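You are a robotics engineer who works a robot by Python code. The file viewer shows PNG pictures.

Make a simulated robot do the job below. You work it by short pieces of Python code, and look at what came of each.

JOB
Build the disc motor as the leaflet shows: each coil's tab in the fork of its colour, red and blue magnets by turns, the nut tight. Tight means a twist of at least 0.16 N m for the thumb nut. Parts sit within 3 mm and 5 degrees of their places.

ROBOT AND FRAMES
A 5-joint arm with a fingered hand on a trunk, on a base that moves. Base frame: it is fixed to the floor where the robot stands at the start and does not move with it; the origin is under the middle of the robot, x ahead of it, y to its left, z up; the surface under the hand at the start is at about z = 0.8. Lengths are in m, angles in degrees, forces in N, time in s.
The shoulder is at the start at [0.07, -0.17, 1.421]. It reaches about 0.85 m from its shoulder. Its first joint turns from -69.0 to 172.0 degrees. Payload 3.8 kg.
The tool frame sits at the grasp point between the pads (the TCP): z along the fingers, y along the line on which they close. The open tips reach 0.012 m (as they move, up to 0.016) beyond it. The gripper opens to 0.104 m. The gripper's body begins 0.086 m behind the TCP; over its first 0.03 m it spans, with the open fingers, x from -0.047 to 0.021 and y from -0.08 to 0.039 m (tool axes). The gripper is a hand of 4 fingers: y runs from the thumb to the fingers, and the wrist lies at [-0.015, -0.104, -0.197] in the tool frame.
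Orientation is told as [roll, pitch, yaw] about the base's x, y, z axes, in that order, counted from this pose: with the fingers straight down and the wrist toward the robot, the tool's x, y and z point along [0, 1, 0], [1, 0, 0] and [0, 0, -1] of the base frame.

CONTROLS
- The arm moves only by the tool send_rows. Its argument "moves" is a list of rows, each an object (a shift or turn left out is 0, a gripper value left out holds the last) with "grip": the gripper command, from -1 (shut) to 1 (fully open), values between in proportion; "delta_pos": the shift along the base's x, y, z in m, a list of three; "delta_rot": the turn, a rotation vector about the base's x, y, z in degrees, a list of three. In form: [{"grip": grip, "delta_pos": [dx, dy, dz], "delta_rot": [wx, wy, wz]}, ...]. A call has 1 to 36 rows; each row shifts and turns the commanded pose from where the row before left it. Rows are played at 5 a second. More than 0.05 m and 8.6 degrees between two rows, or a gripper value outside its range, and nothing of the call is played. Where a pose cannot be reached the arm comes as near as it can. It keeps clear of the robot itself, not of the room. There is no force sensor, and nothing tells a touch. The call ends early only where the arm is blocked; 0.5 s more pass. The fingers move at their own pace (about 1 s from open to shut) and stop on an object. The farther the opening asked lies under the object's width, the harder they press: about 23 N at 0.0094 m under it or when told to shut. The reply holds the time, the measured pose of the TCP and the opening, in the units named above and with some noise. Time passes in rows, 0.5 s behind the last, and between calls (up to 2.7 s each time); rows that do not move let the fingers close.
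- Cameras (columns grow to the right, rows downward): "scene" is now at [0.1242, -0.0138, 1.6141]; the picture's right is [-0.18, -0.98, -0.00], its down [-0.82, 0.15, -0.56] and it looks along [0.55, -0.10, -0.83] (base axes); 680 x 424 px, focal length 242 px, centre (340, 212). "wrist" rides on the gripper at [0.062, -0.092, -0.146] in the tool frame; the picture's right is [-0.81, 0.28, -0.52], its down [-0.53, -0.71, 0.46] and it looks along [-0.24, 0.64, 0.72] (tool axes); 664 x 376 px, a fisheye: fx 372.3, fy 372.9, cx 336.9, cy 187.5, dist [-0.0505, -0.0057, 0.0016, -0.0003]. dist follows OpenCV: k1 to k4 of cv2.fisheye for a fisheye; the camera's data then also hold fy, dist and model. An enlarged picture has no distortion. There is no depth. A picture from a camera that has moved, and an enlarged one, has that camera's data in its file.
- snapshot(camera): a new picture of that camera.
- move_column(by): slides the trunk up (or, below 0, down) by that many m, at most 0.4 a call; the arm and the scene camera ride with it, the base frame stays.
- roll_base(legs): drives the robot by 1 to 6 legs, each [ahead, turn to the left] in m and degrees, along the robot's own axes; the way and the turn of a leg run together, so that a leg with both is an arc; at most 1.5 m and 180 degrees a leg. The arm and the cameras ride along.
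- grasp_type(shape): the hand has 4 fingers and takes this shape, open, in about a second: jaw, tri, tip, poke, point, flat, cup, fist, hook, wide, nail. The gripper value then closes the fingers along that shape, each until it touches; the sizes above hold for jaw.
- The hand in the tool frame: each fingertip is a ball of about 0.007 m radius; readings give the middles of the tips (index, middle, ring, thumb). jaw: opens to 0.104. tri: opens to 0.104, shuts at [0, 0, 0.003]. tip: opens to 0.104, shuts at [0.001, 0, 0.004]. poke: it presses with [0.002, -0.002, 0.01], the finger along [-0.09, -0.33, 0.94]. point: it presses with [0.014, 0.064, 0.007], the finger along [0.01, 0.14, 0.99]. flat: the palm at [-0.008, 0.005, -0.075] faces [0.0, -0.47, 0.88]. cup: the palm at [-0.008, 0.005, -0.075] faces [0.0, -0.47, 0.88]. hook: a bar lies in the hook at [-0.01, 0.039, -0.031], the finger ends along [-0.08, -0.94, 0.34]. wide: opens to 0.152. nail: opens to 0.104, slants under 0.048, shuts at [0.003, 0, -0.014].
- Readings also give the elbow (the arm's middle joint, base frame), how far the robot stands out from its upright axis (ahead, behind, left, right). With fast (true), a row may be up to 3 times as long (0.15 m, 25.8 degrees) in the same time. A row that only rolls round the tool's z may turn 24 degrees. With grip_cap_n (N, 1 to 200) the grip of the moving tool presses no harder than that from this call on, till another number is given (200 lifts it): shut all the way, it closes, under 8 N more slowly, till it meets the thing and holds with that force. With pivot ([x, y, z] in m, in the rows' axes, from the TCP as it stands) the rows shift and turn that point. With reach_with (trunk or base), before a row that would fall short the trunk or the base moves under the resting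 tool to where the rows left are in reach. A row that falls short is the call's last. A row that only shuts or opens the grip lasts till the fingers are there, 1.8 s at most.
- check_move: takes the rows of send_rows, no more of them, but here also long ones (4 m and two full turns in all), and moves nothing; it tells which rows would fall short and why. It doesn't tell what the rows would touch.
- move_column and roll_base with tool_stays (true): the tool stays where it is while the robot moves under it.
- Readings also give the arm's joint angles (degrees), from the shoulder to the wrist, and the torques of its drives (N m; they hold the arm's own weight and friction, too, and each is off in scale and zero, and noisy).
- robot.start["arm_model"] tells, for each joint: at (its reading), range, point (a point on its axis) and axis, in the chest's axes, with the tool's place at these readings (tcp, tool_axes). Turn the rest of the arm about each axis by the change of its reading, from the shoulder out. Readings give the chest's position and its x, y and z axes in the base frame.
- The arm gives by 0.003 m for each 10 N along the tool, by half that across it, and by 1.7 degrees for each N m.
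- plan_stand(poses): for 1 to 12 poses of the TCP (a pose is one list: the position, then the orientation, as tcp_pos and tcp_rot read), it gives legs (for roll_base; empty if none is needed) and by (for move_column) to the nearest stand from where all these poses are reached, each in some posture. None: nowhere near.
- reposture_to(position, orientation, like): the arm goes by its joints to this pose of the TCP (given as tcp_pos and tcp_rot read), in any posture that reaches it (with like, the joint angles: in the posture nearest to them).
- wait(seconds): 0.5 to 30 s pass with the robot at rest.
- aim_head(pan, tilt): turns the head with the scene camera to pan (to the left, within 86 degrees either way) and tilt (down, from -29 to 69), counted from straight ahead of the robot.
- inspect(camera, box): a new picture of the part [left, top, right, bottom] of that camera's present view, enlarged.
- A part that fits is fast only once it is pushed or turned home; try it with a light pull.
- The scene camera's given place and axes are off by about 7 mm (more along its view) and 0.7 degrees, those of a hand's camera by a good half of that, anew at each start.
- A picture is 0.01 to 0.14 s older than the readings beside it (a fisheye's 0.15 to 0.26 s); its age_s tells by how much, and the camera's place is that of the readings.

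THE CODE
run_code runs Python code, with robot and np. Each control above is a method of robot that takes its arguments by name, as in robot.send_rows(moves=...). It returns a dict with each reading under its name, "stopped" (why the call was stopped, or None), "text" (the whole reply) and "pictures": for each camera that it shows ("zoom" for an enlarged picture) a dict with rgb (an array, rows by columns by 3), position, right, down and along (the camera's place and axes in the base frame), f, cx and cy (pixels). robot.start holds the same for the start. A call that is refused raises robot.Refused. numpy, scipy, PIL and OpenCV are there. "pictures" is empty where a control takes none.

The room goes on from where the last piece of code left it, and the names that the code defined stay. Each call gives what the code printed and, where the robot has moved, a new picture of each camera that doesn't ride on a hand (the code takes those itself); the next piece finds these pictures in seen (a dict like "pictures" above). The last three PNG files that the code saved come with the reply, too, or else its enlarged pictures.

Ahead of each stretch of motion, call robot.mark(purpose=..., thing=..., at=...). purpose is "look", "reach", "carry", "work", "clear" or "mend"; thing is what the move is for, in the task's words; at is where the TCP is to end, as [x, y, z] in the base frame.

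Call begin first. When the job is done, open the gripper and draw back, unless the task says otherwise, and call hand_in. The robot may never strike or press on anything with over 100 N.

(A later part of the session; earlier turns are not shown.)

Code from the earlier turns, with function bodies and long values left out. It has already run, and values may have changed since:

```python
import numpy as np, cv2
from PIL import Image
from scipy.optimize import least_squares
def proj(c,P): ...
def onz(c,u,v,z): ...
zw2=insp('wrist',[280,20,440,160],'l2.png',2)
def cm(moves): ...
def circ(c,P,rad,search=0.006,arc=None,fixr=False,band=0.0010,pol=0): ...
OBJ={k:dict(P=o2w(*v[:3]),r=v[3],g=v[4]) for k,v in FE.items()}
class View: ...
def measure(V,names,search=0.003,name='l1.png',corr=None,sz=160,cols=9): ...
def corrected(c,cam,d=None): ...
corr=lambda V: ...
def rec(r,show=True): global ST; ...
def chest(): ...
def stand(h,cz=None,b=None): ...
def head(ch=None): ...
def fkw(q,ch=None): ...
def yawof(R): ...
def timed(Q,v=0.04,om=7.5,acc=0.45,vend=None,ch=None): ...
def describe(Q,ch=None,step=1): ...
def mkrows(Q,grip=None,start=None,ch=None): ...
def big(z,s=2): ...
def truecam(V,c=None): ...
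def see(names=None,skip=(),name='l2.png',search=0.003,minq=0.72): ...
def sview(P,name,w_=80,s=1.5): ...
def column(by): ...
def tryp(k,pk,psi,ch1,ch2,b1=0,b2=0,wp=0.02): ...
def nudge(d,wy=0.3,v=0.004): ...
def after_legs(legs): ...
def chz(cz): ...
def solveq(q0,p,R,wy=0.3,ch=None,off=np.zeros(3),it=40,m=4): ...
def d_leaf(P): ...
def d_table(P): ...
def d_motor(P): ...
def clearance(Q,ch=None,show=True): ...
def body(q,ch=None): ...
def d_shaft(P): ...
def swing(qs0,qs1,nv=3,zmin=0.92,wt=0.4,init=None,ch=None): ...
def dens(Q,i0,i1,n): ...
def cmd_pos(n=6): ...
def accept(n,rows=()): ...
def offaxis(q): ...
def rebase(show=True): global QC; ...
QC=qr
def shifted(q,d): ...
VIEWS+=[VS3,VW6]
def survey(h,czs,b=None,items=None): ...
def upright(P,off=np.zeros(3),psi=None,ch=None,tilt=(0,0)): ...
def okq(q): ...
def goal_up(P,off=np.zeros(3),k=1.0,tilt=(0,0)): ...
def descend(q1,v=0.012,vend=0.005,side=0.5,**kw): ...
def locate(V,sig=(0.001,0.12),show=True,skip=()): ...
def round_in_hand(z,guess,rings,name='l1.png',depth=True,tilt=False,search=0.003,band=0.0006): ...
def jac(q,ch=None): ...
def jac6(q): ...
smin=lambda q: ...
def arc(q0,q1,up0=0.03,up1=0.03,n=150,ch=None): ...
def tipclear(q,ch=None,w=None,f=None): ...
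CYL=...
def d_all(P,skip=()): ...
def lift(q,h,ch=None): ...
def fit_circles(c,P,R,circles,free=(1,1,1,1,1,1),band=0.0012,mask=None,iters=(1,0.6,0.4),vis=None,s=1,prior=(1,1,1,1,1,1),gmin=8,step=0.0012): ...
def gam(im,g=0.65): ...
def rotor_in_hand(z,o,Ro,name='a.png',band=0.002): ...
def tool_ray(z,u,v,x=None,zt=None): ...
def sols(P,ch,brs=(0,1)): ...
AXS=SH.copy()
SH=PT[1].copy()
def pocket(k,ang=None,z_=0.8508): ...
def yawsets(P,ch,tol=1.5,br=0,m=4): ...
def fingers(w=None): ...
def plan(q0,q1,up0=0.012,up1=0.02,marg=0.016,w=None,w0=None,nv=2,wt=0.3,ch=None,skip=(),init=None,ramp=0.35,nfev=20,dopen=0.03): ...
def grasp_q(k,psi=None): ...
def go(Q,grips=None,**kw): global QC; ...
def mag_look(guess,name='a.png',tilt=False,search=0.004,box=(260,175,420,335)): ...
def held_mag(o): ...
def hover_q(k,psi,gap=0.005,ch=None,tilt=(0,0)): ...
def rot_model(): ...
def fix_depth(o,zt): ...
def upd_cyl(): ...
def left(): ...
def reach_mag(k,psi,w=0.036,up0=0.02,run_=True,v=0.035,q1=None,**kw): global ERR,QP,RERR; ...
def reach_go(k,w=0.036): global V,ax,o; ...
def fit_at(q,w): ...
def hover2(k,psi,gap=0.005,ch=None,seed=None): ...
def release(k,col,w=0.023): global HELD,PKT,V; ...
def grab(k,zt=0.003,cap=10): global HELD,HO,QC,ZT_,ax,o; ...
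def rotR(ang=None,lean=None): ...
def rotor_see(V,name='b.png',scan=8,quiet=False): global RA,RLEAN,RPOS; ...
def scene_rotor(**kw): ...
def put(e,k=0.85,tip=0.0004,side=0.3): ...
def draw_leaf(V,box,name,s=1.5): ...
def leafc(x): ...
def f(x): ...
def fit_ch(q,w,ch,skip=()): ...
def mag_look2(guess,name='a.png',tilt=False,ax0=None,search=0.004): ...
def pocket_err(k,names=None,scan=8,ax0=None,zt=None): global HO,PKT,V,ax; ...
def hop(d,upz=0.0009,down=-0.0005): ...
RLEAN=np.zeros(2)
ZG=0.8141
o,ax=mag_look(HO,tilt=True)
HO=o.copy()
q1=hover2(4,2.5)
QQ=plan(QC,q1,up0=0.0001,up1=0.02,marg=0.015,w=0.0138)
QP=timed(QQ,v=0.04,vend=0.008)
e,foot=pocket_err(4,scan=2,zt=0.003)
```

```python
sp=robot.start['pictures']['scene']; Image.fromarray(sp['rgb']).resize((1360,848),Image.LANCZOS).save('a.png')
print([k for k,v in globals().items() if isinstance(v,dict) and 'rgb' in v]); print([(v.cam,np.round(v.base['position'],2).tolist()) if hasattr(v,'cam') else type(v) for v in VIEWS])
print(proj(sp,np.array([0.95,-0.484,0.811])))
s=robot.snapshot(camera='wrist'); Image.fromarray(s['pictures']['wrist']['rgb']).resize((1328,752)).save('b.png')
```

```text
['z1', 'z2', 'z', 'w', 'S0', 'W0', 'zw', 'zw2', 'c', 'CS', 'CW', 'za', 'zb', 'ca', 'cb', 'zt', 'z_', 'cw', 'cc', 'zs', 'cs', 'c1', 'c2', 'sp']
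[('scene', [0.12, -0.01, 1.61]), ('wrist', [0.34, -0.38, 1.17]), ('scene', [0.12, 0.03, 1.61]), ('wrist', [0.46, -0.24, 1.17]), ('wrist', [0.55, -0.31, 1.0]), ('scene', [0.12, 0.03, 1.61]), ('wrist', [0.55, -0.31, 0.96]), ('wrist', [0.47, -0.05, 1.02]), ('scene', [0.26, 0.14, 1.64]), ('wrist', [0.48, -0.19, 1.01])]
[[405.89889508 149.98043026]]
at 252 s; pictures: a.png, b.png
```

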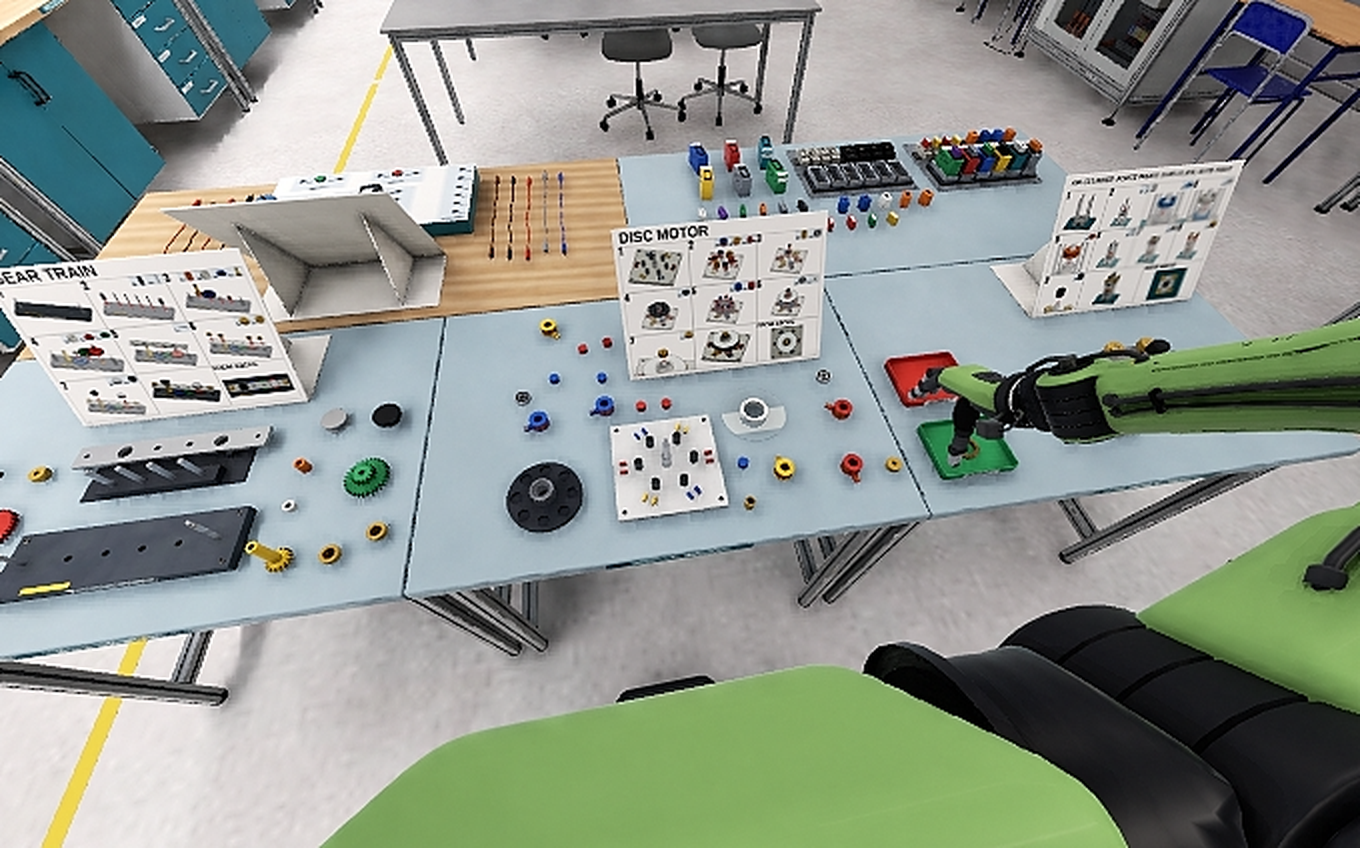

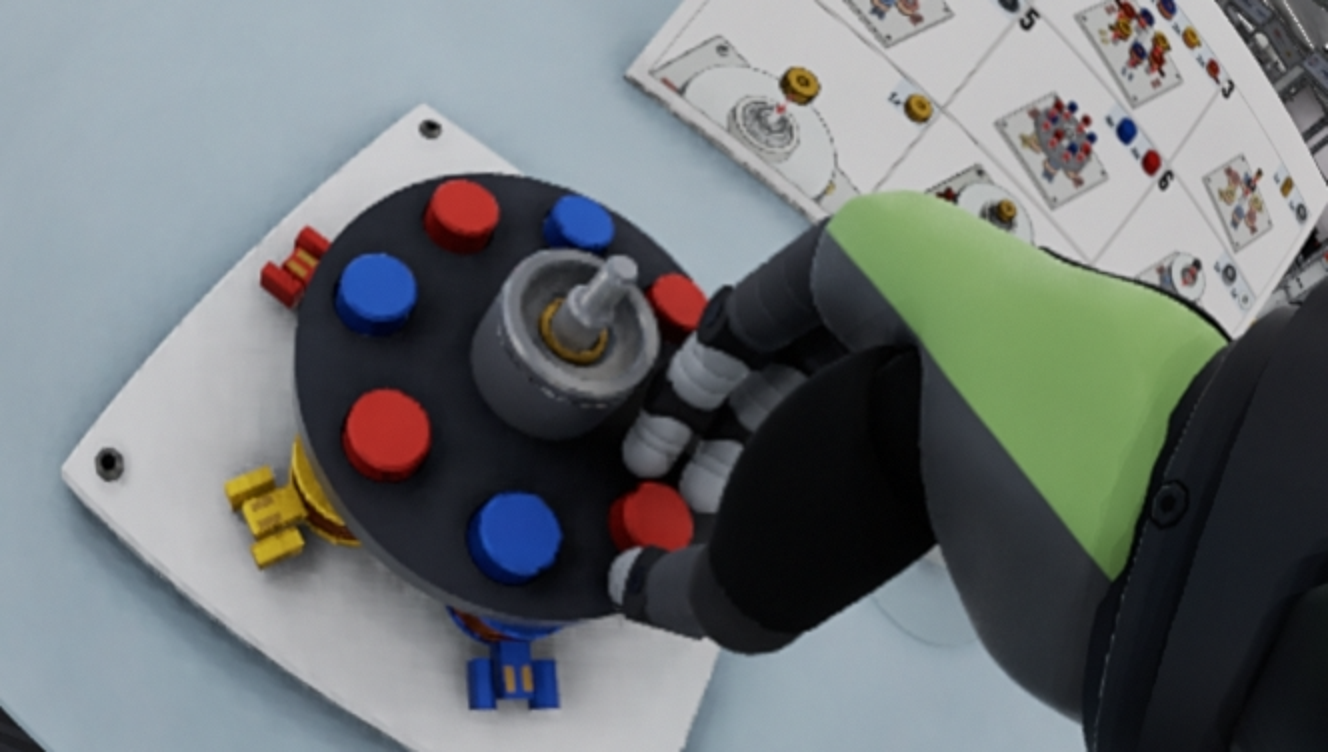

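```python
for nm,(u,v_) in (('own right leg',(805,604)),('next left leg',(830,600)),('next right leg',(1066,559)),('own left',(543,648))): print(nm,onz(sp,u/2,v_/2,0.0).round(3))
for nm,(u,v_) in (('red tray',(885,357)),('red tray',(905,404)),('green',(918,428)),('green',(942,480)),('green',(1018,465)),('leaflet2',(1033,317)),('leaflet2',(1190,298)),('table corner',(930,517))): print(nm,onz(sp,u/2,v_/2,0.805).round(3))
ims=[]; HM=np.array([0.95,-0.484,0.811])
cands=[('start',robot.start['pictures']['wrist'])]+[('V%d'%i,v.base) for i,v in enumerate(VIEWS) if v.cam=='wrist']+[(k,globals()[k]) for k in ('w','W0','zw','zw2','za','zb','zt','z_')]
for nm,c_ in cands:
    try: uv=proj(c_,HM)[0]
    except Exception as ex: continue
    h_,w__=c_['rgb'].shape[:2]
    if 0<uv[0]<w__ and 0<uv[1]<h_:
        im=cv2.copyMakeBorder(c_['rgb'],40,40,40,40,cv2.BORDER_CONSTANT); u,v_=int(uv[0])+40,int(uv[1])+40; ims.append(cv2.resize(im[v_-40:v_+40,u-40:u+40],(320,320),interpolation=cv2.INTER_CUBIC)); print(nm,uv.round(),np.round(c_['position'],3))
Image.fromarray(np.hstack(ims[:5])).save('a.png')
```

```text
own right leg [ 0.432 -0.476  0.   ]
next left leg [ 0.429 -0.559 -0.   ]
next right leg [ 0.416 -1.39   0.   ]
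own left [0.449 0.354 0.   ]
red tray [ 0.752 -0.587  0.805]
red tray [ 0.623 -0.575  0.805]
green [ 0.563 -0.575  0.805]
green [ 0.447 -0.568  0.805]
green [ 0.451 -0.725  0.805]
leaflet2 [ 0.808 -0.981  0.805]
leaflet2 [ 0.8   -1.394  0.805]
table corner [ 0.382 -0.512  0.805]
start [369.  74.] [ 0.342 -0.382  1.174]
V1 [369.  74.] [ 0.342 -0.382  1.174]
V3 [477. 252.] [ 0.455 -0.238  1.175]
V7 [545. 155.] [ 0.467 -0.048  1.017]
w [369.  74.] [ 0.342 -0.382  1.174]
W0 [369.  74.] [ 0.342 -0.382  1.174]
zw2 [358. 296.] [ 0.342 -0.382  1.174]
at 252 s; pictures: a.png
```

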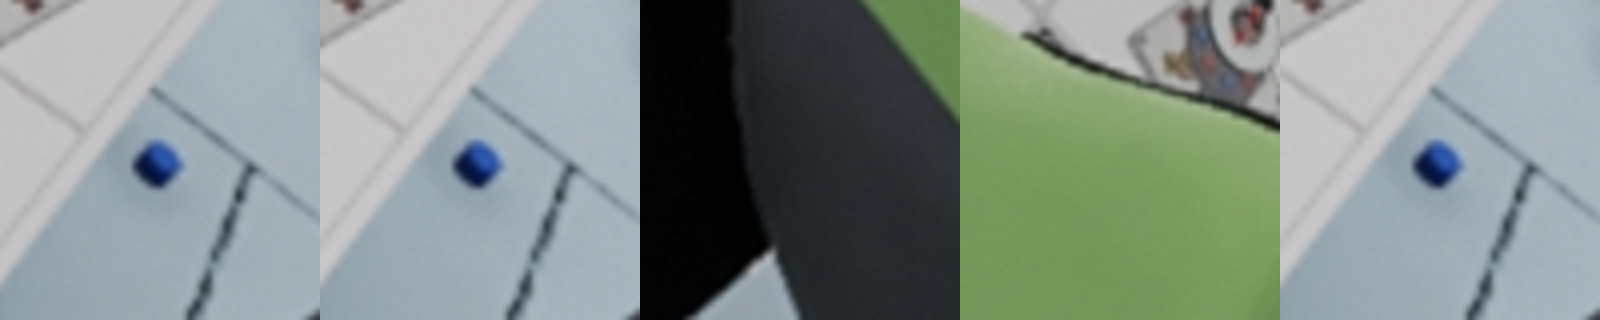

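```python
c=truecam(VIEWS[1],zw2); P1,r1,inl,_,vis=circ(c,HM,0.0099,0.008,band=0.002); print(P1,r1,inl); HM=P1.copy()
im=big(zw2,1.4); Image.fromarray(im).save('a.png')
L2=np.array([[0.808,-0.981,0.8],[0.8,-1.394,0.8],[0.949,-1.397,1.062],[0.957,-0.984,1.062]])
def d_leaf2(P):
    o_=L2[0]; ea=L2[1]-o_; eb=L2[3]-o_; d=P-o_; a=np.clip(d@ea/(ea@ea),0,1); b=np.clip(d@eb/(eb@eb),0,1); return np.linalg.norm(d-np.outer(a,ea)-np.outer(b,eb),axis=1)
res=[]
for bx in (0.12,0.16,0.2,0.24,0.28):
  for by in (-0.72,-0.76,-0.8,-0.84,-0.88):
    dl=np.hypot(bx-0.408,by+0.555)
    if dl<0.345: continue
    for h in (20,30,40,50,60):
      for cz in (1.15,1.22,1.29):
        ch=stand(h,cz,(bx,by))
        if np.linalg.norm((HM-ch[0]-ch[1]@SH)[:2])>0.73: continue
        for br,y,q in sols(np.r_[HM[:2],ZG],ch,(0,)):
            B,rr=body(q,ch); res.append((round(float(((d_leaf(B)-rr)).min()),3),bx,by,h,cz,y,q.round(0).tolist(),round(float((d_table(B)-rr).min()),3),round(float(dl),3)))
res=[r_ for r_ in res if r_[0]>0.012 and r_[6][2]>22]; res.sort(key=lambda r_:(r_[1],-r_[2],-r_[0])); print(len(res))
for r_ in res[:45]: print(r_)
```

```text
[ 0.95879327 -0.48392771  0.811     ] 0.01008164473069348 0.8888888888888888
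5
(0.022, 0.24, -0.88, 50, 1.15, 34, [63.0, 11.0, 30.0, -56.0, 8.0], 0.069, 0.366)
(0.038, 0.28, -0.88, 40, 1.15, 42, [63.0, -2.0, 30.0, -56.0, -1.0], 0.069, 0.349)
(0.027, 0.28, -0.88, 50, 1.22, 36, [52.0, 9.0, 38.0, -54.0, 9.0], 0.069, 0.349)
(0.025, 0.28, -0.88, 50, 1.15, 36, [53.0, 9.0, 51.0, -68.0, 9.0], 0.069, 0.349)
(0.015, 0.28, -0.88, 60, 1.29, 30, [45.0, 18.0, 35.0, -46.0, 21.0], 0.069, 0.349)
at 252 s; pictures: a.png
```

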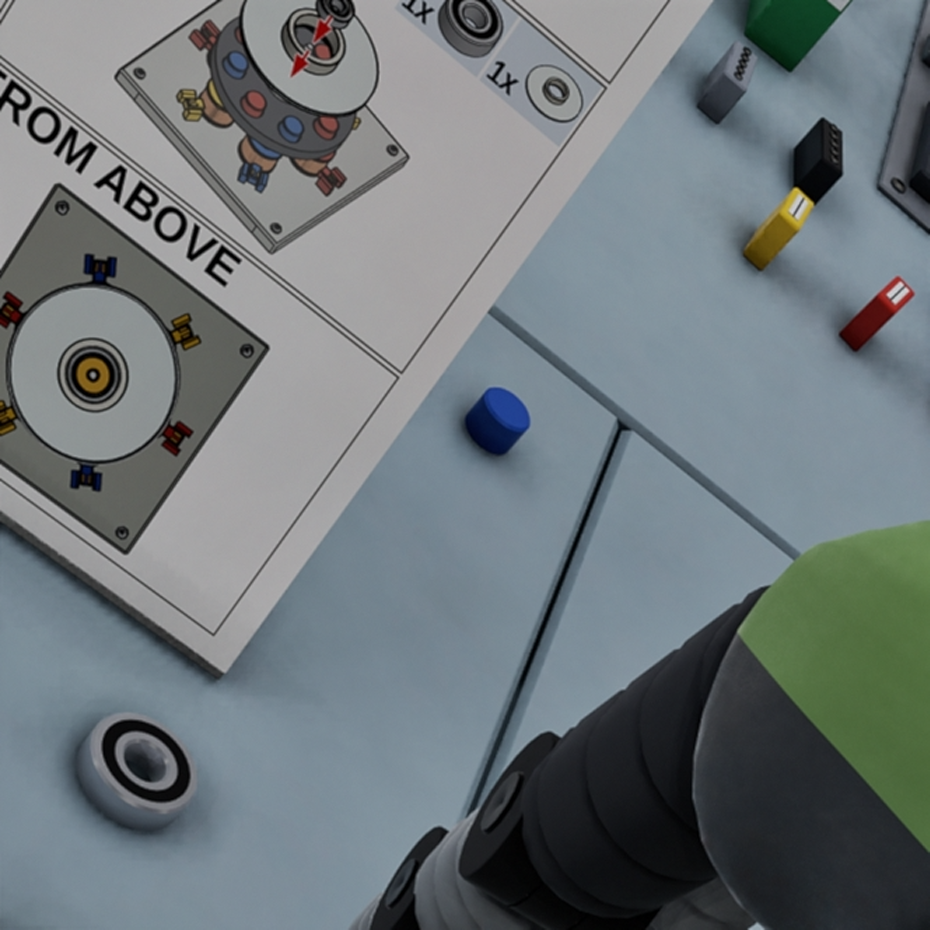

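```python
RPOS=np.r_[AXS[:2],0.8508]; upd_cyl(); OBJ['mB4']={'P':HM.copy(),'r':0.0099,'g':'mag'}; CYL['mB4']=[*HM[:2],0.01,0.812]
q1=upright(np.array([0.57,-0.03,0.99]),psi=0); print(q1.round(0))
QQ=plan(QC,q1,w=0.036,w0=0.021,up0=0.035,up1=0.0001,dopen=0.025,marg=0.018,wt=0.1); QP=timed(QQ,v=0.035); describe(QP)
robot.mark(purpose='clear',thing='red magnet',at=[0.57,-0.03,0.99]); go(QP,[(0.03,0.036)])
robot.mark(purpose='look',thing='floor on the way to the blue magnet',at=[0.57,-0.03,0.99]); r_=rec(robot.aim_head(pan=-86,tilt=56))
s=robot.snapshot(camera='scene')['pictures']['scene']; im=big(s,2)
for x in np.arange(-0.4,0.61,0.2):
    for y in np.arange(-1.4,0.01,0.2):
        X=np.array([x,y,0.])
        if (X-s['position'])@s['along']>0.1: u,v_=proj(s,X)[0]*2; cv2.circle(im,(int(u),int(v_)),3,(255,0,0),-1); cv2.putText(im,'%.1f,%.1f'%(x,y),(int(u)+3,int(v_)-3),0,0.33,(255,255,0),1)
Image.fromarray(im).save('a.png')
```

```text
[-29.  38. 127. -73.  63.]
costs [np.float64(0.058), np.float64(0.058), np.float64(0.058)]
clear mm [ 2  9 17 27 32 34 35 39 45 54 65 75 82 85] min inner 14.0 max tilt 4.5 body [0.238 0.121 0.031]
0 [ 0.532 -0.108  0.865] yaw 2.4 [0.7 0.2] [-39.  39. 101. -32.  56.]
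1 [ 0.532 -0.108  0.872] yaw 2.4 [0.8 0.1] [-40.  40. 102. -33.  57.]
2 [ 0.535 -0.109  0.892] yaw 2.3 [ 1.1 -0.6] [-42.  44. 106. -37.  60.]
3 [ 0.547 -0.112  0.915] yaw -0.1 [ 1.4 -3.6] [-41.  47. 111. -45.  63.]
4 [ 0.557 -0.096  0.935] yaw -3.2 [ 0.8 -4.1] [-39.  46. 116. -53.  64.]
5 [ 0.561 -0.071  0.953] yaw -5.6 [ 0.2 -2.5] [-36.  44. 120. -59.  64.]
6 [ 0.565 -0.048  0.971] yaw -8.4 [-0.1 -0.9] [-33.  41. 124. -66.  64.]
7 [ 0.569 -0.034  0.985] yaw -10.7 [-0.1 -0.2] [-31.  39. 126. -71.  63.]
8 [ 0.57 -0.03  0.99] yaw -11.6 [0. 0.] [-29.  38. 127. -73.  63.]
t 253.7 stop None tcp [0.5695, -0.0288, 0.9914] [-0.2, 0.3, -12.0] w 0.0349 q [-29.1, 37.6, 0.0, 127.3, 0.0, -73.7, 63.0] chest [0.131, 0.1372, 1.4526] base [0.1334, 0.1369, 25.2]
q-qc [ 0.38 -0.57  0.03 -0.81 -0.37]
rebase by [-0.17 -0.   -0.05] cmd-joints [ 0.74 -0.93  0.41]
t 255.5 stop None tcp [0.5697, -0.0291, 0.9913] [-0.1, 0.3, -12.0] w 0.0349 q [-29.1, 37.7, 0.0, 127.3, 0.0, -73.6, 63.0] chest [0.131, 0.1371, 1.4526] base [0.1334, 0.1369, 25.2]
at 256 s; pictures: scene, a.png
```

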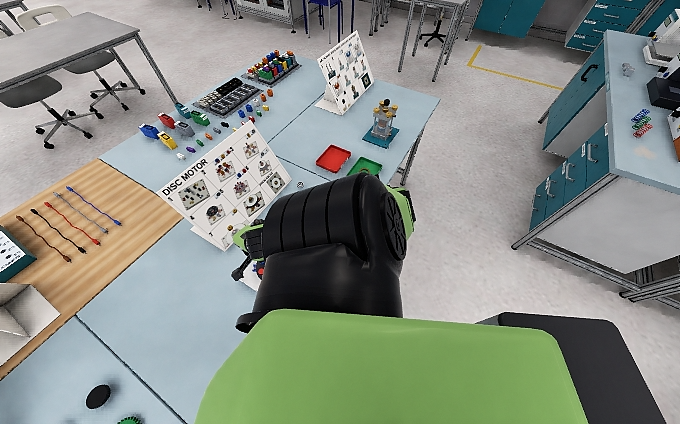

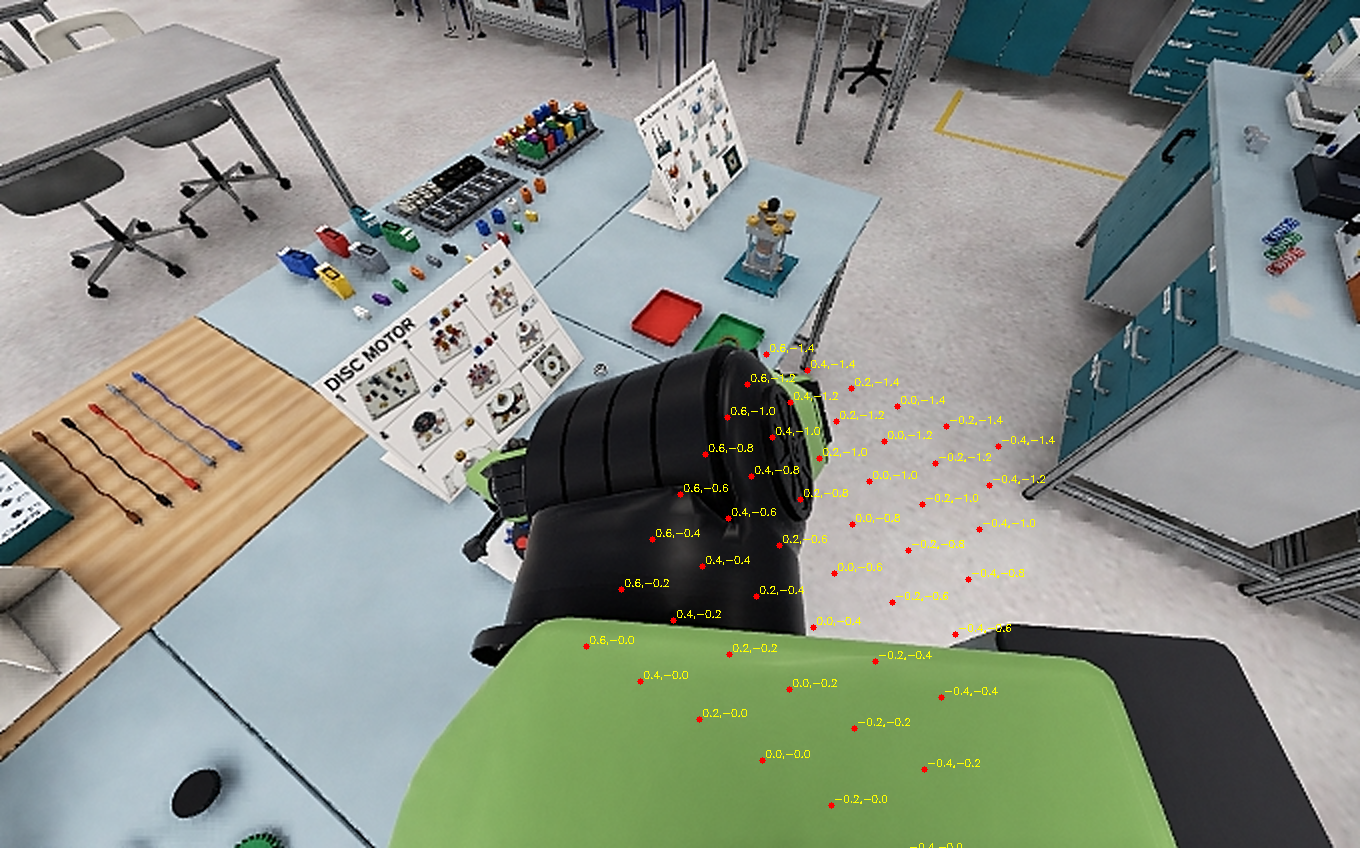

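```python
cS=corrected(s,'scene')
for nm,(u,v_),zz in (('app base',(725,275),0.81),('app base',(775,296),0.81),('app base',(799,258),0.81),('bench leg',(1028,495),0.0),('bench top',(1221,345),0.9),('bench top',(1360,382),0.9),('leaf2',(685,229),0.8),('leaf2',(748,168),0.8),('table corner',(881,198),0.8)): print(nm,onz(cS,u/2,v_/2,zz).round(3))
for zz in (0.9,0.95,1.0,1.05): print(zz,onz(cS,773/2,199/2,zz).round(3))
c_,C_=chest()
for nm,(u,v_) in (('mast',(1000,625)),('mast',(1225,642)),('chest',(1100,665)),('chest',(550,620))):
    for zz in (1.5,1.55): print(nm,zz,(C_.T@(onz(cS,u/2,v_/2,zz)-c_)).round(3))
def path_of(legs,c0=None,h0=None,n=25):
    c=np.array(chest()[0][:2] if c0 is None else c0,float); h=head() if h0 is None else h0; out=[]
    for a,t in legs:
        for _ in range(n): c=c+a/n*np.array([np.cos(np.radians(h+t/n/2)),np.sin(np.radians(h+t/n/2))]); h+=t/n; out.append([*c,h])
    return np.array(out)
LEGS=np.array([[0.427,0.34],[0.415,-0.478],[0.408,-0.555],[0.41,-1.39],[-0.55,-1.2]]); GOAL=np.array([0.295,-0.912,52])
def f(x):
    Pp=path_of(x.reshape(-1,2),n=10); D=np.linalg.norm(Pp[:,None,:2]-LEGS[None],axis=2); D0=np.linalg.norm(chest()[0][:2]-LEGS,axis=1)
    return np.r_[(Pp[-1]-GOAL)*[100,100,1],60*np.minimum(D-np.minimum(D0,[0.36,0.372,0.372,0.4,0.48]),0).ravel(),np.sqrt(np.abs(x[::2])+1e-4)*0.5,np.sqrt(np.abs(x[1::2])/90+1e-4)*0.5]
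for x0 in ([-0.15,55,-0.9,0,0.3,-30],[-0.3,60,-0.8,20,0.1,-50],[-0.1,45,-1.0,40,0.05,-50],[0,55,-1.0,0,0,-60,0.2,30]):
    so=least_squares(f,x0,x_scale=np.tile([0.1,10],len(x0)//2)); Lg=so.x.reshape(-1,2); Pp=path_of(Lg); print(round(so.cost,3),Lg.round(3).tolist(),Pp[-1].round(3),np.linalg.norm(Pp[:,None,:2]-LEGS[None],axis=2).min(0).round(3))
```

```text
app base [ 0.613 -0.856  0.81 ]
app base [ 0.467 -0.847  0.81 ]
app base [ 0.47  -1.018  0.81 ]
bench leg [-0.544 -1.226 -0.   ]
bench top [-0.437 -1.071  0.9  ]
bench top [-0.674 -1.092  0.9  ]
leaf2 [ 0.808 -0.99   0.8  ]
leaf2 [ 0.788 -1.379  0.8  ]
table corner [ 0.36  -1.427  0.8  ]
0.9 [ 0.596 -1.097  0.9  ]
0.95 [ 0.571 -1.017  0.95 ]
1.0 [ 0.545 -0.937  1.   ]
1.05 [ 0.52  -0.857  1.05 ]
mast 1.5 [-0.031 -0.102  0.047]
mast 1.55 [-0.001 -0.09   0.097]
mast 1.5 [-0.095 -0.102  0.047]
mast 1.55 [-0.043 -0.09   0.097]
chest 1.5 [-0.056 -0.094  0.047]
chest 1.55 [-0.017 -0.084  0.097]
chest 1.5 [ 0.1   -0.094  0.047]
chest 1.55 [ 0.087 -0.085  0.097]
0.438 [[-0.864, 103.819], [-0.529, 0.0], [0.102, -76.981]] [ 0.295 -0.911 52.   ] [0.393 0.425 0.371 0.401 0.78 ]
0.455 [[-0.339, 60.683], [-0.978, 52.514], [0.102, -86.359]] [ 0.295 -0.912 52.001] [0.372 0.411 0.37  0.4   0.785]
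0.455 [[-0.339, 60.683], [-0.978, 52.514], [0.102, -86.36]] [ 0.295 -0.912 52.001] [0.372 0.411 0.37  0.4   0.785]
0.382 [[-0.226, 66.926], [-1.131, 0.004], [0.0, -47.184], [0.353, 7.086]] [ 0.295 -0.912 51.995] [0.368 0.379 0.37  0.399 0.611]
at 256 s; pictures: none, as the robot has not moved
```

```python
APP=np.array([0.54,-0.935]); edge=lambda y:0.382+(y+0.512)*0.024
def d_app(P): return np.hypot(np.maximum(np.hypot(*(P[:,:2]-APP).T)-0.085,0),np.maximum(P[:,2]-1.005,0))
for b,h in (((0.25,-0.875),50),((0.26,-0.88),50),((0.26,-0.88),55),((0.27,-0.885),47),((0.24,-0.87),55)):
  for cz in (1.2,1.25):
    for tl in (0,5,-5):
        ch=stand(h,cz,b)
        try: q=upright(np.r_[HM[:2],ZG],psi=33,ch=ch,tilt=(tl,0))
        except Exception: continue
        B,rr=body(q,ch); p,R=fkw(q,ch); print(b,h,cz,tl,'yaw %.0f'%yawof(R),q.round(0),'leaf %.3f app %.3f table %.3f'%((d_leaf(B)-rr).min(),(d_app(B)-rr).min(),(d_table(B)-rr).min()),'leg %.3f'%np.hypot(b[0]-0.408,b[1]+0.555))
MAST=np.array([[-0.03,-0.105],[-0.03,0.105],[-0.17,-0.105],[-0.17,0.105]]); BASEP=np.array([[0.272,0.11],[0.272,-0.11],[-0.272,0.11],[-0.272,-0.11],[0.11,0.309],[-0.11,0.309],[0.11,-0.309],[-0.11,-0.309]])
def relw(Pp,X): a=np.radians(Pp[:,2])[:,None]; return np.stack([Pp[:,0,None]+X[:,0]*np.cos(a)-X[:,1]*np.sin(a),Pp[:,1,None]+X[:,0]*np.sin(a)+X[:,1]*np.cos(a)],2)
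def drive_clear(Pp,hand):
    D=np.linalg.norm(Pp[:,None,:2]-LEGS[None],axis=2); M=relw(Pp,MAST); Hh=relw(Pp,hand[None,:2])[:,0]; H3=np.c_[Hh,np.full(len(Hh),hand[2])]
    return D,edge(M[...,1])-M[...,0],d_app(H3),np.minimum(d_leaf(H3),d_leaf2(H3))
def drive_plan(GOAL,inits,hand,c0=None,h0=None):
    c0=chest()[0][:2] if c0 is None else np.array(c0); out=[]; dg=np.linalg.norm(GOAL[:2]-LEGS,axis=1); d0=np.linalg.norm(c0-LEGS,axis=1)
    def f(x):
        Pp=path_of(x.reshape(-1,2),c0,h0,n=10); D,M,A,Lf=drive_clear(Pp,hand); s1=np.linalg.norm(Pp[:,:2]-GOAL[:2],axis=1)[:,None]; s0=np.linalg.norm(Pp[:,:2]-c0,axis=1)[:,None]
        need=np.minimum([0.385,0.385,0.385,0.385,0.5],np.minimum(dg+0.15*s1,d0+0.15*s0))
        return np.r_[(Pp[-1]-GOAL)*[100,100,1],60*np.minimum(D-need,0).ravel(),60*np.minimum(M-0.045,0).ravel(),30*np.minimum(A-0.11,0),30*np.minimum(Lf-0.12,0),np.sqrt(np.abs(x[::2])+1e-4)*0.5,np.sqrt(np.abs(x[1::2])/90+1e-4)*0.5]
    for x0 in inits:
        so=least_squares(f,x0,x_scale=np.tile([0.1,10],len(x0)//2)); Lg=so.x.reshape(-1,2); Pp=path_of(Lg,c0,h0); D,M,A,Lf=drive_clear(Pp,hand)
        print(round(so.cost,3),Lg.round(3).tolist(),Pp[-1].round(3),D.min(0).round(3),'mast %.3f app %.3f leaf %.3f'%(M.min(),A.min(),Lf.min())); out.append(Lg)
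    return out
c_,C_=chest(); hand=C_.T@(fkw(QC)[0]-c_); hand[2]=0.975; print(hand)
outs=drive_plan(np.array([0.255,-0.878,51]),([-0.15,55,-0.9,0,0.3,-30],[-0.3,60,-0.8,30,0.1,-50],[-0.2,60,-0.6,0,-0.35,40,0.08,-70],[0,55,-1.0,0,0,-60,0.2,30],[-0.2,60,-0.8,0,0,-80,0.2,50]),hand)
```

```text
(0.25, -0.875) 50 1.2 0 yaw 34 [ 60.  10.  26. -50.   9.] leaf 0.023 app 0.056 table 0.069 leg 0.357
(0.25, -0.875) 50 1.2 -5 yaw 35 [ 53.  10.  39. -50.   9.] leaf 0.033 app 0.027 table 0.066 leg 0.357
(0.26, -0.88) 50 1.2 0 yaw 35 [ 57.  10.  31. -52.   9.] leaf 0.024 app 0.047 table 0.069 leg 0.357
(0.26, -0.88) 50 1.2 -5 yaw 36 [ 51.  10.  42. -52.   9.] leaf 0.035 app 0.021 table 0.066 leg 0.357
(0.26, -0.88) 50 1.25 -5 yaw 37 [ 55.   9.  24. -38.   8.] leaf 0.036 app 0.079 table 0.066 leg 0.357
(0.26, -0.88) 55 1.2 0 yaw 31 [ 52.  15.  42. -58.  15.] leaf 0.017 app 0.035 table 0.069 leg 0.357
(0.26, -0.88) 55 1.2 5 yaw 30 [ 58.  15.  30. -58.  15.] leaf 0.006 app 0.060 table 0.068 leg 0.357
(0.26, -0.88) 55 1.2 -5 yaw 32 [ 46.  15.  50. -56.  16.] leaf 0.028 app 0.015 table 0.066 leg 0.357
(0.26, -0.88) 55 1.25 0 yaw 32 [ 55.  14.  25. -45.  14.] leaf 0.019 app 0.088 table 0.069 leg 0.357
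(0.26, -0.88) 55 1.25 -5 yaw 33 [ 48.  14.  37. -45.  15.] leaf 0.030 app 0.059 table 0.066 leg 0.357
(0.27, -0.885) 47 1.2 0 yaw 38 [ 60.   6.  26. -50.   5.] leaf 0.030 app 0.052 table 0.069 leg 0.358
(0.27, -0.885) 47 1.2 -5 yaw 39 [ 53.   6.  39. -50.   5.] leaf 0.040 app 0.023 table 0.066 leg 0.358
(0.24, -0.87) 55 1.2 0 yaw 29 [ 55.  16.  35. -55.  16.] leaf 0.013 app 0.048 table 0.069 leg 0.357
(0.24, -0.87) 55 1.2 -5 yaw 30 [ 49.  17.  44. -54.  16.] leaf 0.024 app 0.025 table 0.066 leg 0.357
(0.24, -0.87) 55 1.25 -5 yaw 32 [ 52.  16.  29. -41.  15.] leaf 0.027 app 0.076 table 0.066 leg 0.357
[ 0.3262218  -0.33797606  0.975     ]
0.477 [[-0.958, 111.446], [-0.457, -41.764], [0.206, -43.848]] [ 0.255 -0.877 50.999] [0.397 0.43  0.356 0.386 0.757] mast 0.045 app 0.114 leaf 0.217
0.477 [[-0.958, 111.446], [-0.457, -41.764], [0.206, -43.848]] [ 0.255 -0.877 50.999] [0.397 0.43  0.356 0.386 0.757] mast 0.045 app 0.114 leaf 0.217
0.417 [[-0.306, 60.432], [-0.797, 33.599], [-0.212, -25.629], [0.209, -42.565]] [ 0.255 -0.878 51.001] [0.371 0.415 0.357 0.385 0.754] mast 0.045 app 0.109 leaf 0.217
0.937 [[-0.0, 47.715], [-1.048, -0.417], [0.436, -143.833], [0.132, 122.359]] [ 0.256 -0.879 50.988] [0.359 0.431 0.358 0.524 0.5  ] mast 0.052 app 0.086 leaf 0.174
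0.937 [[0.0, 47.897], [-1.048, -0.802], [0.437, -143.525], [0.132, 122.254]] [ 0.256 -0.879 50.988] [0.359 0.431 0.358 0.524 0.5  ] mast 0.052 app 0.087 leaf 0.174
at 256 s; pictures: none, as the robot has not moved
```

```python
GOAL=np.array([0.26,-0.88,53]); Lg=drive_plan(GOAL,([-0.3,60,-0.8,33,-0.21,-25,0.2,-42],),hand)[0]; Pp=path_of(Lg); print(Pp[::8].round(2).tolist())
assert Pp[:,0].min()>-0.06
robot.mark(purpose='reach',thing='blue magnet',at=[0.959,-0.484,0.814])
r_=rec(robot.roll_base(legs=Lg[:2].tolist())); print('planned',Pp[49].round(3),ST['stands out']); rebase()
s=robot.snapshot(camera='scene')['pictures']['scene']; Image.fromarray(big(s,2)).save('a.png')
```

```text
0.45 [[-0.0, 26.853], [-0.994, 72.897], [-0.298, -33.894], [0.204, -38.038]] [ 0.259 -0.879 52.983] [0.359 0.423 0.357 0.385 0.758] mast 0.043 app 0.108 leaf 0.226
[[0.13, 0.14, 26.24], [0.13, 0.14, 34.83], [0.13, 0.14, 43.42], [0.13, 0.14, 52.02], [-0.01, -0.15, 75.34], [-0.03, -0.46, 98.67], [0.08, -0.76, 122.0], [0.15, -0.86, 115.42], [0.18, -0.95, 104.58], [0.2, -1.05, 93.73], [0.2, -1.02, 81.89], [0.22, -0.96, 69.72], [0.24, -0.9, 57.55]]
t 261.9 stop None tcp [0.1935, -0.3516, 0.9902] [-0.2, 0.3, 85.5] w 0.0349 q [-29.1, 37.6, 0.0, 127.2, 0.0, -73.6, 63.0] chest [0.0848, -0.8079, 1.4534] base [0.0804, -0.8054, 122.5]
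planned [ 1.06000e-01 -7.91000e-01  1.24914e+02] [0.377, 0.272, 0.309, 0.453]
rebase by [-1.43 -0.39 -1.01] cmd-joints [-0.79  0.27 -0.19]
at 262 s; pictures: scene, a.png
```

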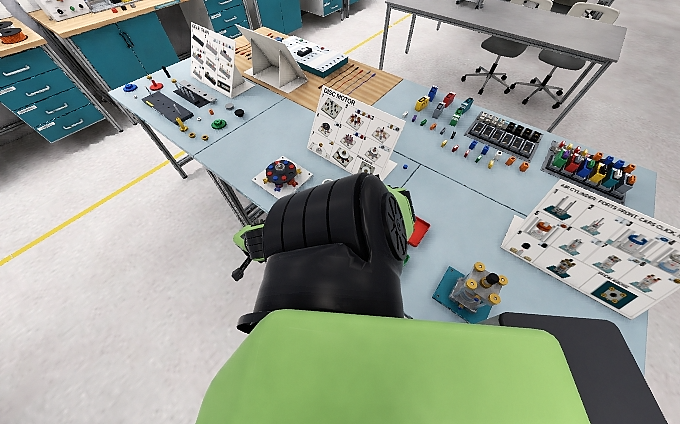

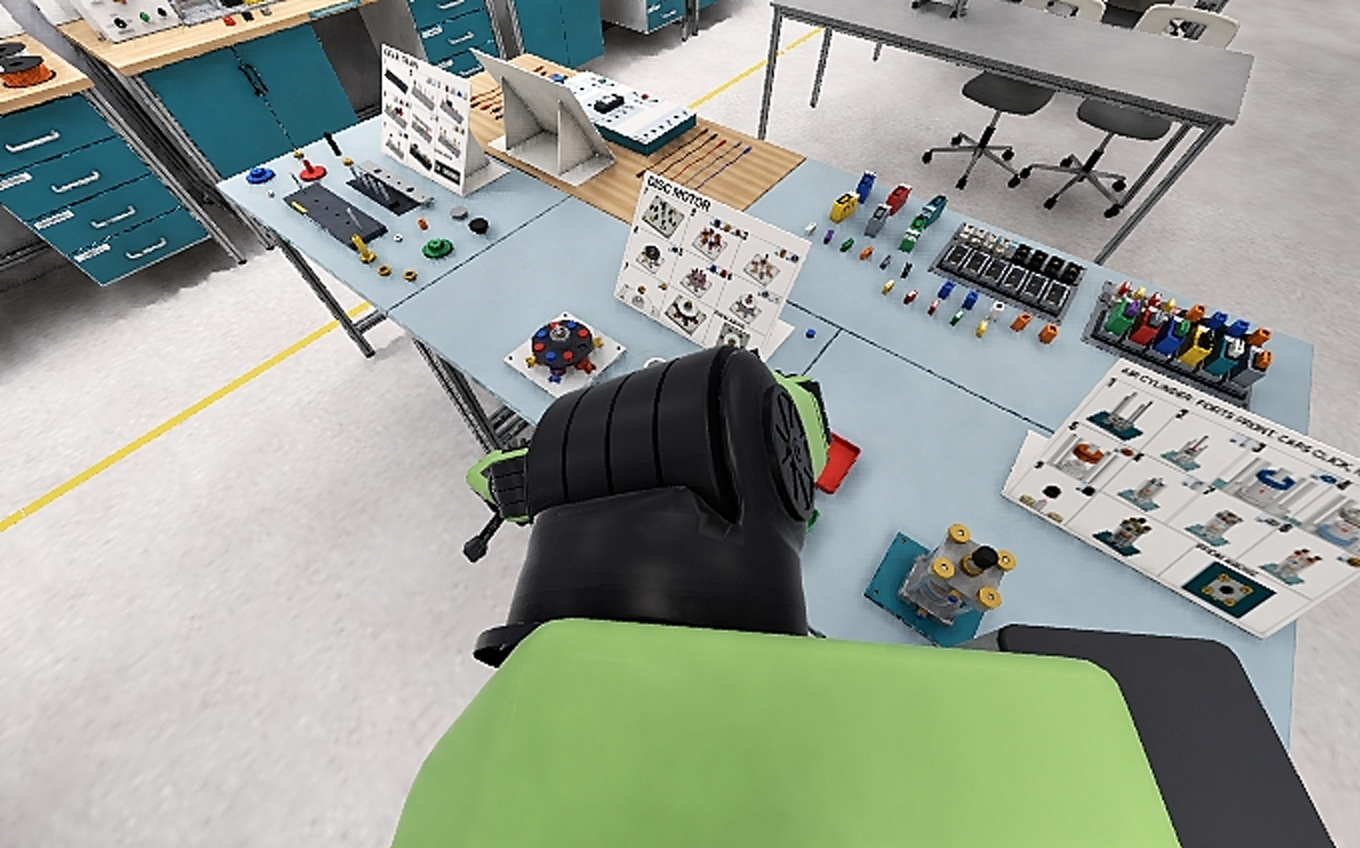

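```python
import inspect as _i
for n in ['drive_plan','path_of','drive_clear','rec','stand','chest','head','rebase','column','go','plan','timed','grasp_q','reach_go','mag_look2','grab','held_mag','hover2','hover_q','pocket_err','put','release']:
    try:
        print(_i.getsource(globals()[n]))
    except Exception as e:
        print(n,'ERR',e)
```

```text
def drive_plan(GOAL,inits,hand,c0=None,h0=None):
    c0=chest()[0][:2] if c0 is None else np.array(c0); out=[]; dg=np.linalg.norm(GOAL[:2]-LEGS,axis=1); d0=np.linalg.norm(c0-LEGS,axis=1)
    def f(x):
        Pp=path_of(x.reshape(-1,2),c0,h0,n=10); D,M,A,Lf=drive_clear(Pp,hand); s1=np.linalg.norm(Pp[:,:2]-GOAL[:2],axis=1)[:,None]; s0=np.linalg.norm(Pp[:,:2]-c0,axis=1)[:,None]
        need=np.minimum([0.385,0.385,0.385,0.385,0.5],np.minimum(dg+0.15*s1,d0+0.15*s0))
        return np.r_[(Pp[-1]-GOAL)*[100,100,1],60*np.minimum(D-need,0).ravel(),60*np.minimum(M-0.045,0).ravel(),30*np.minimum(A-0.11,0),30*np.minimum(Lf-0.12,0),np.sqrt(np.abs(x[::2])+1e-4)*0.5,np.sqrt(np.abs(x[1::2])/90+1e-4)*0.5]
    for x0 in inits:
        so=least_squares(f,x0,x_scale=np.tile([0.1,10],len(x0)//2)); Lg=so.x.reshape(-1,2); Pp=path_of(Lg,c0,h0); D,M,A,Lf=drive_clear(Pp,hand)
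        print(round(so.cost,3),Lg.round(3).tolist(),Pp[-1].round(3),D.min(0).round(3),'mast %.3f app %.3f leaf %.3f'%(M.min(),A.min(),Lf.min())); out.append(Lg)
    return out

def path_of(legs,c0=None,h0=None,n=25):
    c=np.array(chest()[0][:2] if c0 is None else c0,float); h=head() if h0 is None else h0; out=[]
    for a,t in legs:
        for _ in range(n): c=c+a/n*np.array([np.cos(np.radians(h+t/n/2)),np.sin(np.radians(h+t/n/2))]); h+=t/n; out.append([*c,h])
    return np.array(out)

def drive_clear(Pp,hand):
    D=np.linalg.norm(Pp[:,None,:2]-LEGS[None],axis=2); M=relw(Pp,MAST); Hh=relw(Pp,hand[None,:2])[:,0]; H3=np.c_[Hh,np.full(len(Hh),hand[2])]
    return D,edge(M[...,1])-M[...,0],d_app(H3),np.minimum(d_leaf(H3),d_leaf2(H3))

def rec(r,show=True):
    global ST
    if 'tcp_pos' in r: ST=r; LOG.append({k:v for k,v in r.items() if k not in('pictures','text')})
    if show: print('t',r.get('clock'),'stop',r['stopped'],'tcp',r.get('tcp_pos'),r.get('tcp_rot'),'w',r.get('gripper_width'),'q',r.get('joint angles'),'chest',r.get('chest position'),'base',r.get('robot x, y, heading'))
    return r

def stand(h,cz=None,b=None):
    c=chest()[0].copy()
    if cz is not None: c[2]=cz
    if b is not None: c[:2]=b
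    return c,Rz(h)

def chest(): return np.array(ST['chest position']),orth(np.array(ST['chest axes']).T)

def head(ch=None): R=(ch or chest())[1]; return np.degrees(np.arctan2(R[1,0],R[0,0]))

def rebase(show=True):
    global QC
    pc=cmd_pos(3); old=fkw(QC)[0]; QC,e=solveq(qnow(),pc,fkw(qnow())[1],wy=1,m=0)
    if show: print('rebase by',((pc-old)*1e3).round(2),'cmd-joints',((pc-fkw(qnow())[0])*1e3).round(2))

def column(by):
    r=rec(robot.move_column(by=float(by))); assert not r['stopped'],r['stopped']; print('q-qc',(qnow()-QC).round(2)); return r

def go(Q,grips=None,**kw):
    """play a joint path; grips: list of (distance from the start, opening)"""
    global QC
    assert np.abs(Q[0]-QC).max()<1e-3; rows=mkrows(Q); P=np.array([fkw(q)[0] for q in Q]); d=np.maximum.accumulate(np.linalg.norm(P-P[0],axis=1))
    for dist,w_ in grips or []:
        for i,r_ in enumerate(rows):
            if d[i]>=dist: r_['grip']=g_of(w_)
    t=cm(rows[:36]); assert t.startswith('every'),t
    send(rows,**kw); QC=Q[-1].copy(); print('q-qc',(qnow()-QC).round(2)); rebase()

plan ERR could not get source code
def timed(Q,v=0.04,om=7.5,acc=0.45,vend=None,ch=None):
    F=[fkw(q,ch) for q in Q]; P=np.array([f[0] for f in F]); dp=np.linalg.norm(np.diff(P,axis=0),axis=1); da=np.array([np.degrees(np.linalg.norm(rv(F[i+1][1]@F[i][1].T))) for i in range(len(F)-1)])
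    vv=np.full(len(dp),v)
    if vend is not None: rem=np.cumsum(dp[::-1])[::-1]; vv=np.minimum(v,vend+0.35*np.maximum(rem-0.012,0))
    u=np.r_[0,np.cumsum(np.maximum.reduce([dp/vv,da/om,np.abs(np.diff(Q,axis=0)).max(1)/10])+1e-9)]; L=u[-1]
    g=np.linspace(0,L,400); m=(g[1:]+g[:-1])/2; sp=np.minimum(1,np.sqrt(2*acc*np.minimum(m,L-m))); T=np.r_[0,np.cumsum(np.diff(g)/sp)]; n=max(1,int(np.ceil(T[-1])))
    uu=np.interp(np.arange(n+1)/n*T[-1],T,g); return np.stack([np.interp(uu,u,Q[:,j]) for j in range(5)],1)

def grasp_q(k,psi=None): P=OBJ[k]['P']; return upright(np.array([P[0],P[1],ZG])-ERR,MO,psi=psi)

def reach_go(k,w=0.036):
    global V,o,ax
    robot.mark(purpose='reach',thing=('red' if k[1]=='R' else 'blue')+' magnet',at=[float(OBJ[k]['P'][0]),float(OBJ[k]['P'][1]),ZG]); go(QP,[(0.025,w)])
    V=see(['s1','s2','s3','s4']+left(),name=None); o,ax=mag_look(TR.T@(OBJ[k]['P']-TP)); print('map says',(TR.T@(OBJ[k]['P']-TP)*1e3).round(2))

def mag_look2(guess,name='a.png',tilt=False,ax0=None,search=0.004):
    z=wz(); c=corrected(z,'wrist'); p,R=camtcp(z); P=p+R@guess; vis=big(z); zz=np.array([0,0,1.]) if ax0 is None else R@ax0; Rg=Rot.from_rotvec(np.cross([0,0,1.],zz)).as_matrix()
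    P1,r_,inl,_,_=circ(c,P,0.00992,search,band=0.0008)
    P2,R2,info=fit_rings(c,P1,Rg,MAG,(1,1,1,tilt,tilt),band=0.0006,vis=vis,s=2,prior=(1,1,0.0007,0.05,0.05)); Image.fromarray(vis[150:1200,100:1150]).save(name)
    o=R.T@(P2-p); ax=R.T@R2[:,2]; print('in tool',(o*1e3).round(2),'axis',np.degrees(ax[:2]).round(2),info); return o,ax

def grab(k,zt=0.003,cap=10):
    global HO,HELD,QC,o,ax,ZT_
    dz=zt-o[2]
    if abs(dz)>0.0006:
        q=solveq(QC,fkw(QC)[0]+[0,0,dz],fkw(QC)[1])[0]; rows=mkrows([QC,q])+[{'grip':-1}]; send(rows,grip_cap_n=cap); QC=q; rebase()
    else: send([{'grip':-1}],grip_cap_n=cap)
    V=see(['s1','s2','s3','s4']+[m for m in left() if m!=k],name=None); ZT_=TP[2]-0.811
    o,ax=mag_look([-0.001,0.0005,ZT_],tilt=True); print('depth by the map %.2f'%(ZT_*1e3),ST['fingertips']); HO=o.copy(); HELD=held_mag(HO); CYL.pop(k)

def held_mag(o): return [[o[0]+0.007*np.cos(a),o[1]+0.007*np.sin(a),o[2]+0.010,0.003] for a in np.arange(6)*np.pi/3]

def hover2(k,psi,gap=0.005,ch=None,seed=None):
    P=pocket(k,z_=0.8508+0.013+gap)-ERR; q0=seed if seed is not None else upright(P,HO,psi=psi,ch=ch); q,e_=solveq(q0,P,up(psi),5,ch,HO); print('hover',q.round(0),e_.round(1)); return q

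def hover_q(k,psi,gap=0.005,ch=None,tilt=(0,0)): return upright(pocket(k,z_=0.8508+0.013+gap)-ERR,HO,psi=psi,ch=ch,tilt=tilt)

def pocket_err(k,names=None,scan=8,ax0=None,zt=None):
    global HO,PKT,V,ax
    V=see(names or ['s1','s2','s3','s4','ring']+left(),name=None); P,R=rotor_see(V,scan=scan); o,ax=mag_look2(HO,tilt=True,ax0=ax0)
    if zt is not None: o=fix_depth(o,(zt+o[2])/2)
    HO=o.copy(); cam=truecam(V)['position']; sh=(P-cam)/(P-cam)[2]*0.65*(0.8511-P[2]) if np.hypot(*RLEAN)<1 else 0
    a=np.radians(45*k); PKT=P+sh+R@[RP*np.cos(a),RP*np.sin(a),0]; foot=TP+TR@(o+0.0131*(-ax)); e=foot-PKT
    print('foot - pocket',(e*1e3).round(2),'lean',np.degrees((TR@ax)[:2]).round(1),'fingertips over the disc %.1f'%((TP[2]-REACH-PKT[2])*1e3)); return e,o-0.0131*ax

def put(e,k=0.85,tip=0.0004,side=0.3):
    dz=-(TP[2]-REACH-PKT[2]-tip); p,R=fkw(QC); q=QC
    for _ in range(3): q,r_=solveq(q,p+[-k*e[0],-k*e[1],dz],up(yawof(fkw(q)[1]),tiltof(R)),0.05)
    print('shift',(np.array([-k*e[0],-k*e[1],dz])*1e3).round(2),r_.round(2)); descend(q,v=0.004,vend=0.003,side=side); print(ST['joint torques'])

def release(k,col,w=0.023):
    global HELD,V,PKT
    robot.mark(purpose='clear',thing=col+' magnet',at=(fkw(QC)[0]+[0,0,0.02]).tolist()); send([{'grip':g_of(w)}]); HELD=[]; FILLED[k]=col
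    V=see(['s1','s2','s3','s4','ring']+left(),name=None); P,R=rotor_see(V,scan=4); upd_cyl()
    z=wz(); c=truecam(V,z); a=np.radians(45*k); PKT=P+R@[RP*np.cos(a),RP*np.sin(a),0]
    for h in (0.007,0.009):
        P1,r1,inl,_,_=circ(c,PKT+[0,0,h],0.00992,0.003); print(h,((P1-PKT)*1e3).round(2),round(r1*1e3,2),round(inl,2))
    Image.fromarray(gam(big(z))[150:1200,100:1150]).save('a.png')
at 262 s; pictures: none, as the robot has not moved
```

```python
VS=View('scene'); c=corr(VS); Image.fromarray(gam(big(VS.base,2))).save('a.png')
uv=proj(c,OBJ['mB4']['P'])[0]; print(uv)
z=sview(OBJ['mB4']['P'],'b.png',w_=80,s=1.5)
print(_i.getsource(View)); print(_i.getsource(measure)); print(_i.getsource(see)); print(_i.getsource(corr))
```

```text
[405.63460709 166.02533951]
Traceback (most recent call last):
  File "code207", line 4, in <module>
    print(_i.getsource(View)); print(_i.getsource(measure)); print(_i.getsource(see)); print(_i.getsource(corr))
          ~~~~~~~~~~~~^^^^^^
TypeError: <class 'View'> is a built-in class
at 262 s; pictures: a.png, b.png
```

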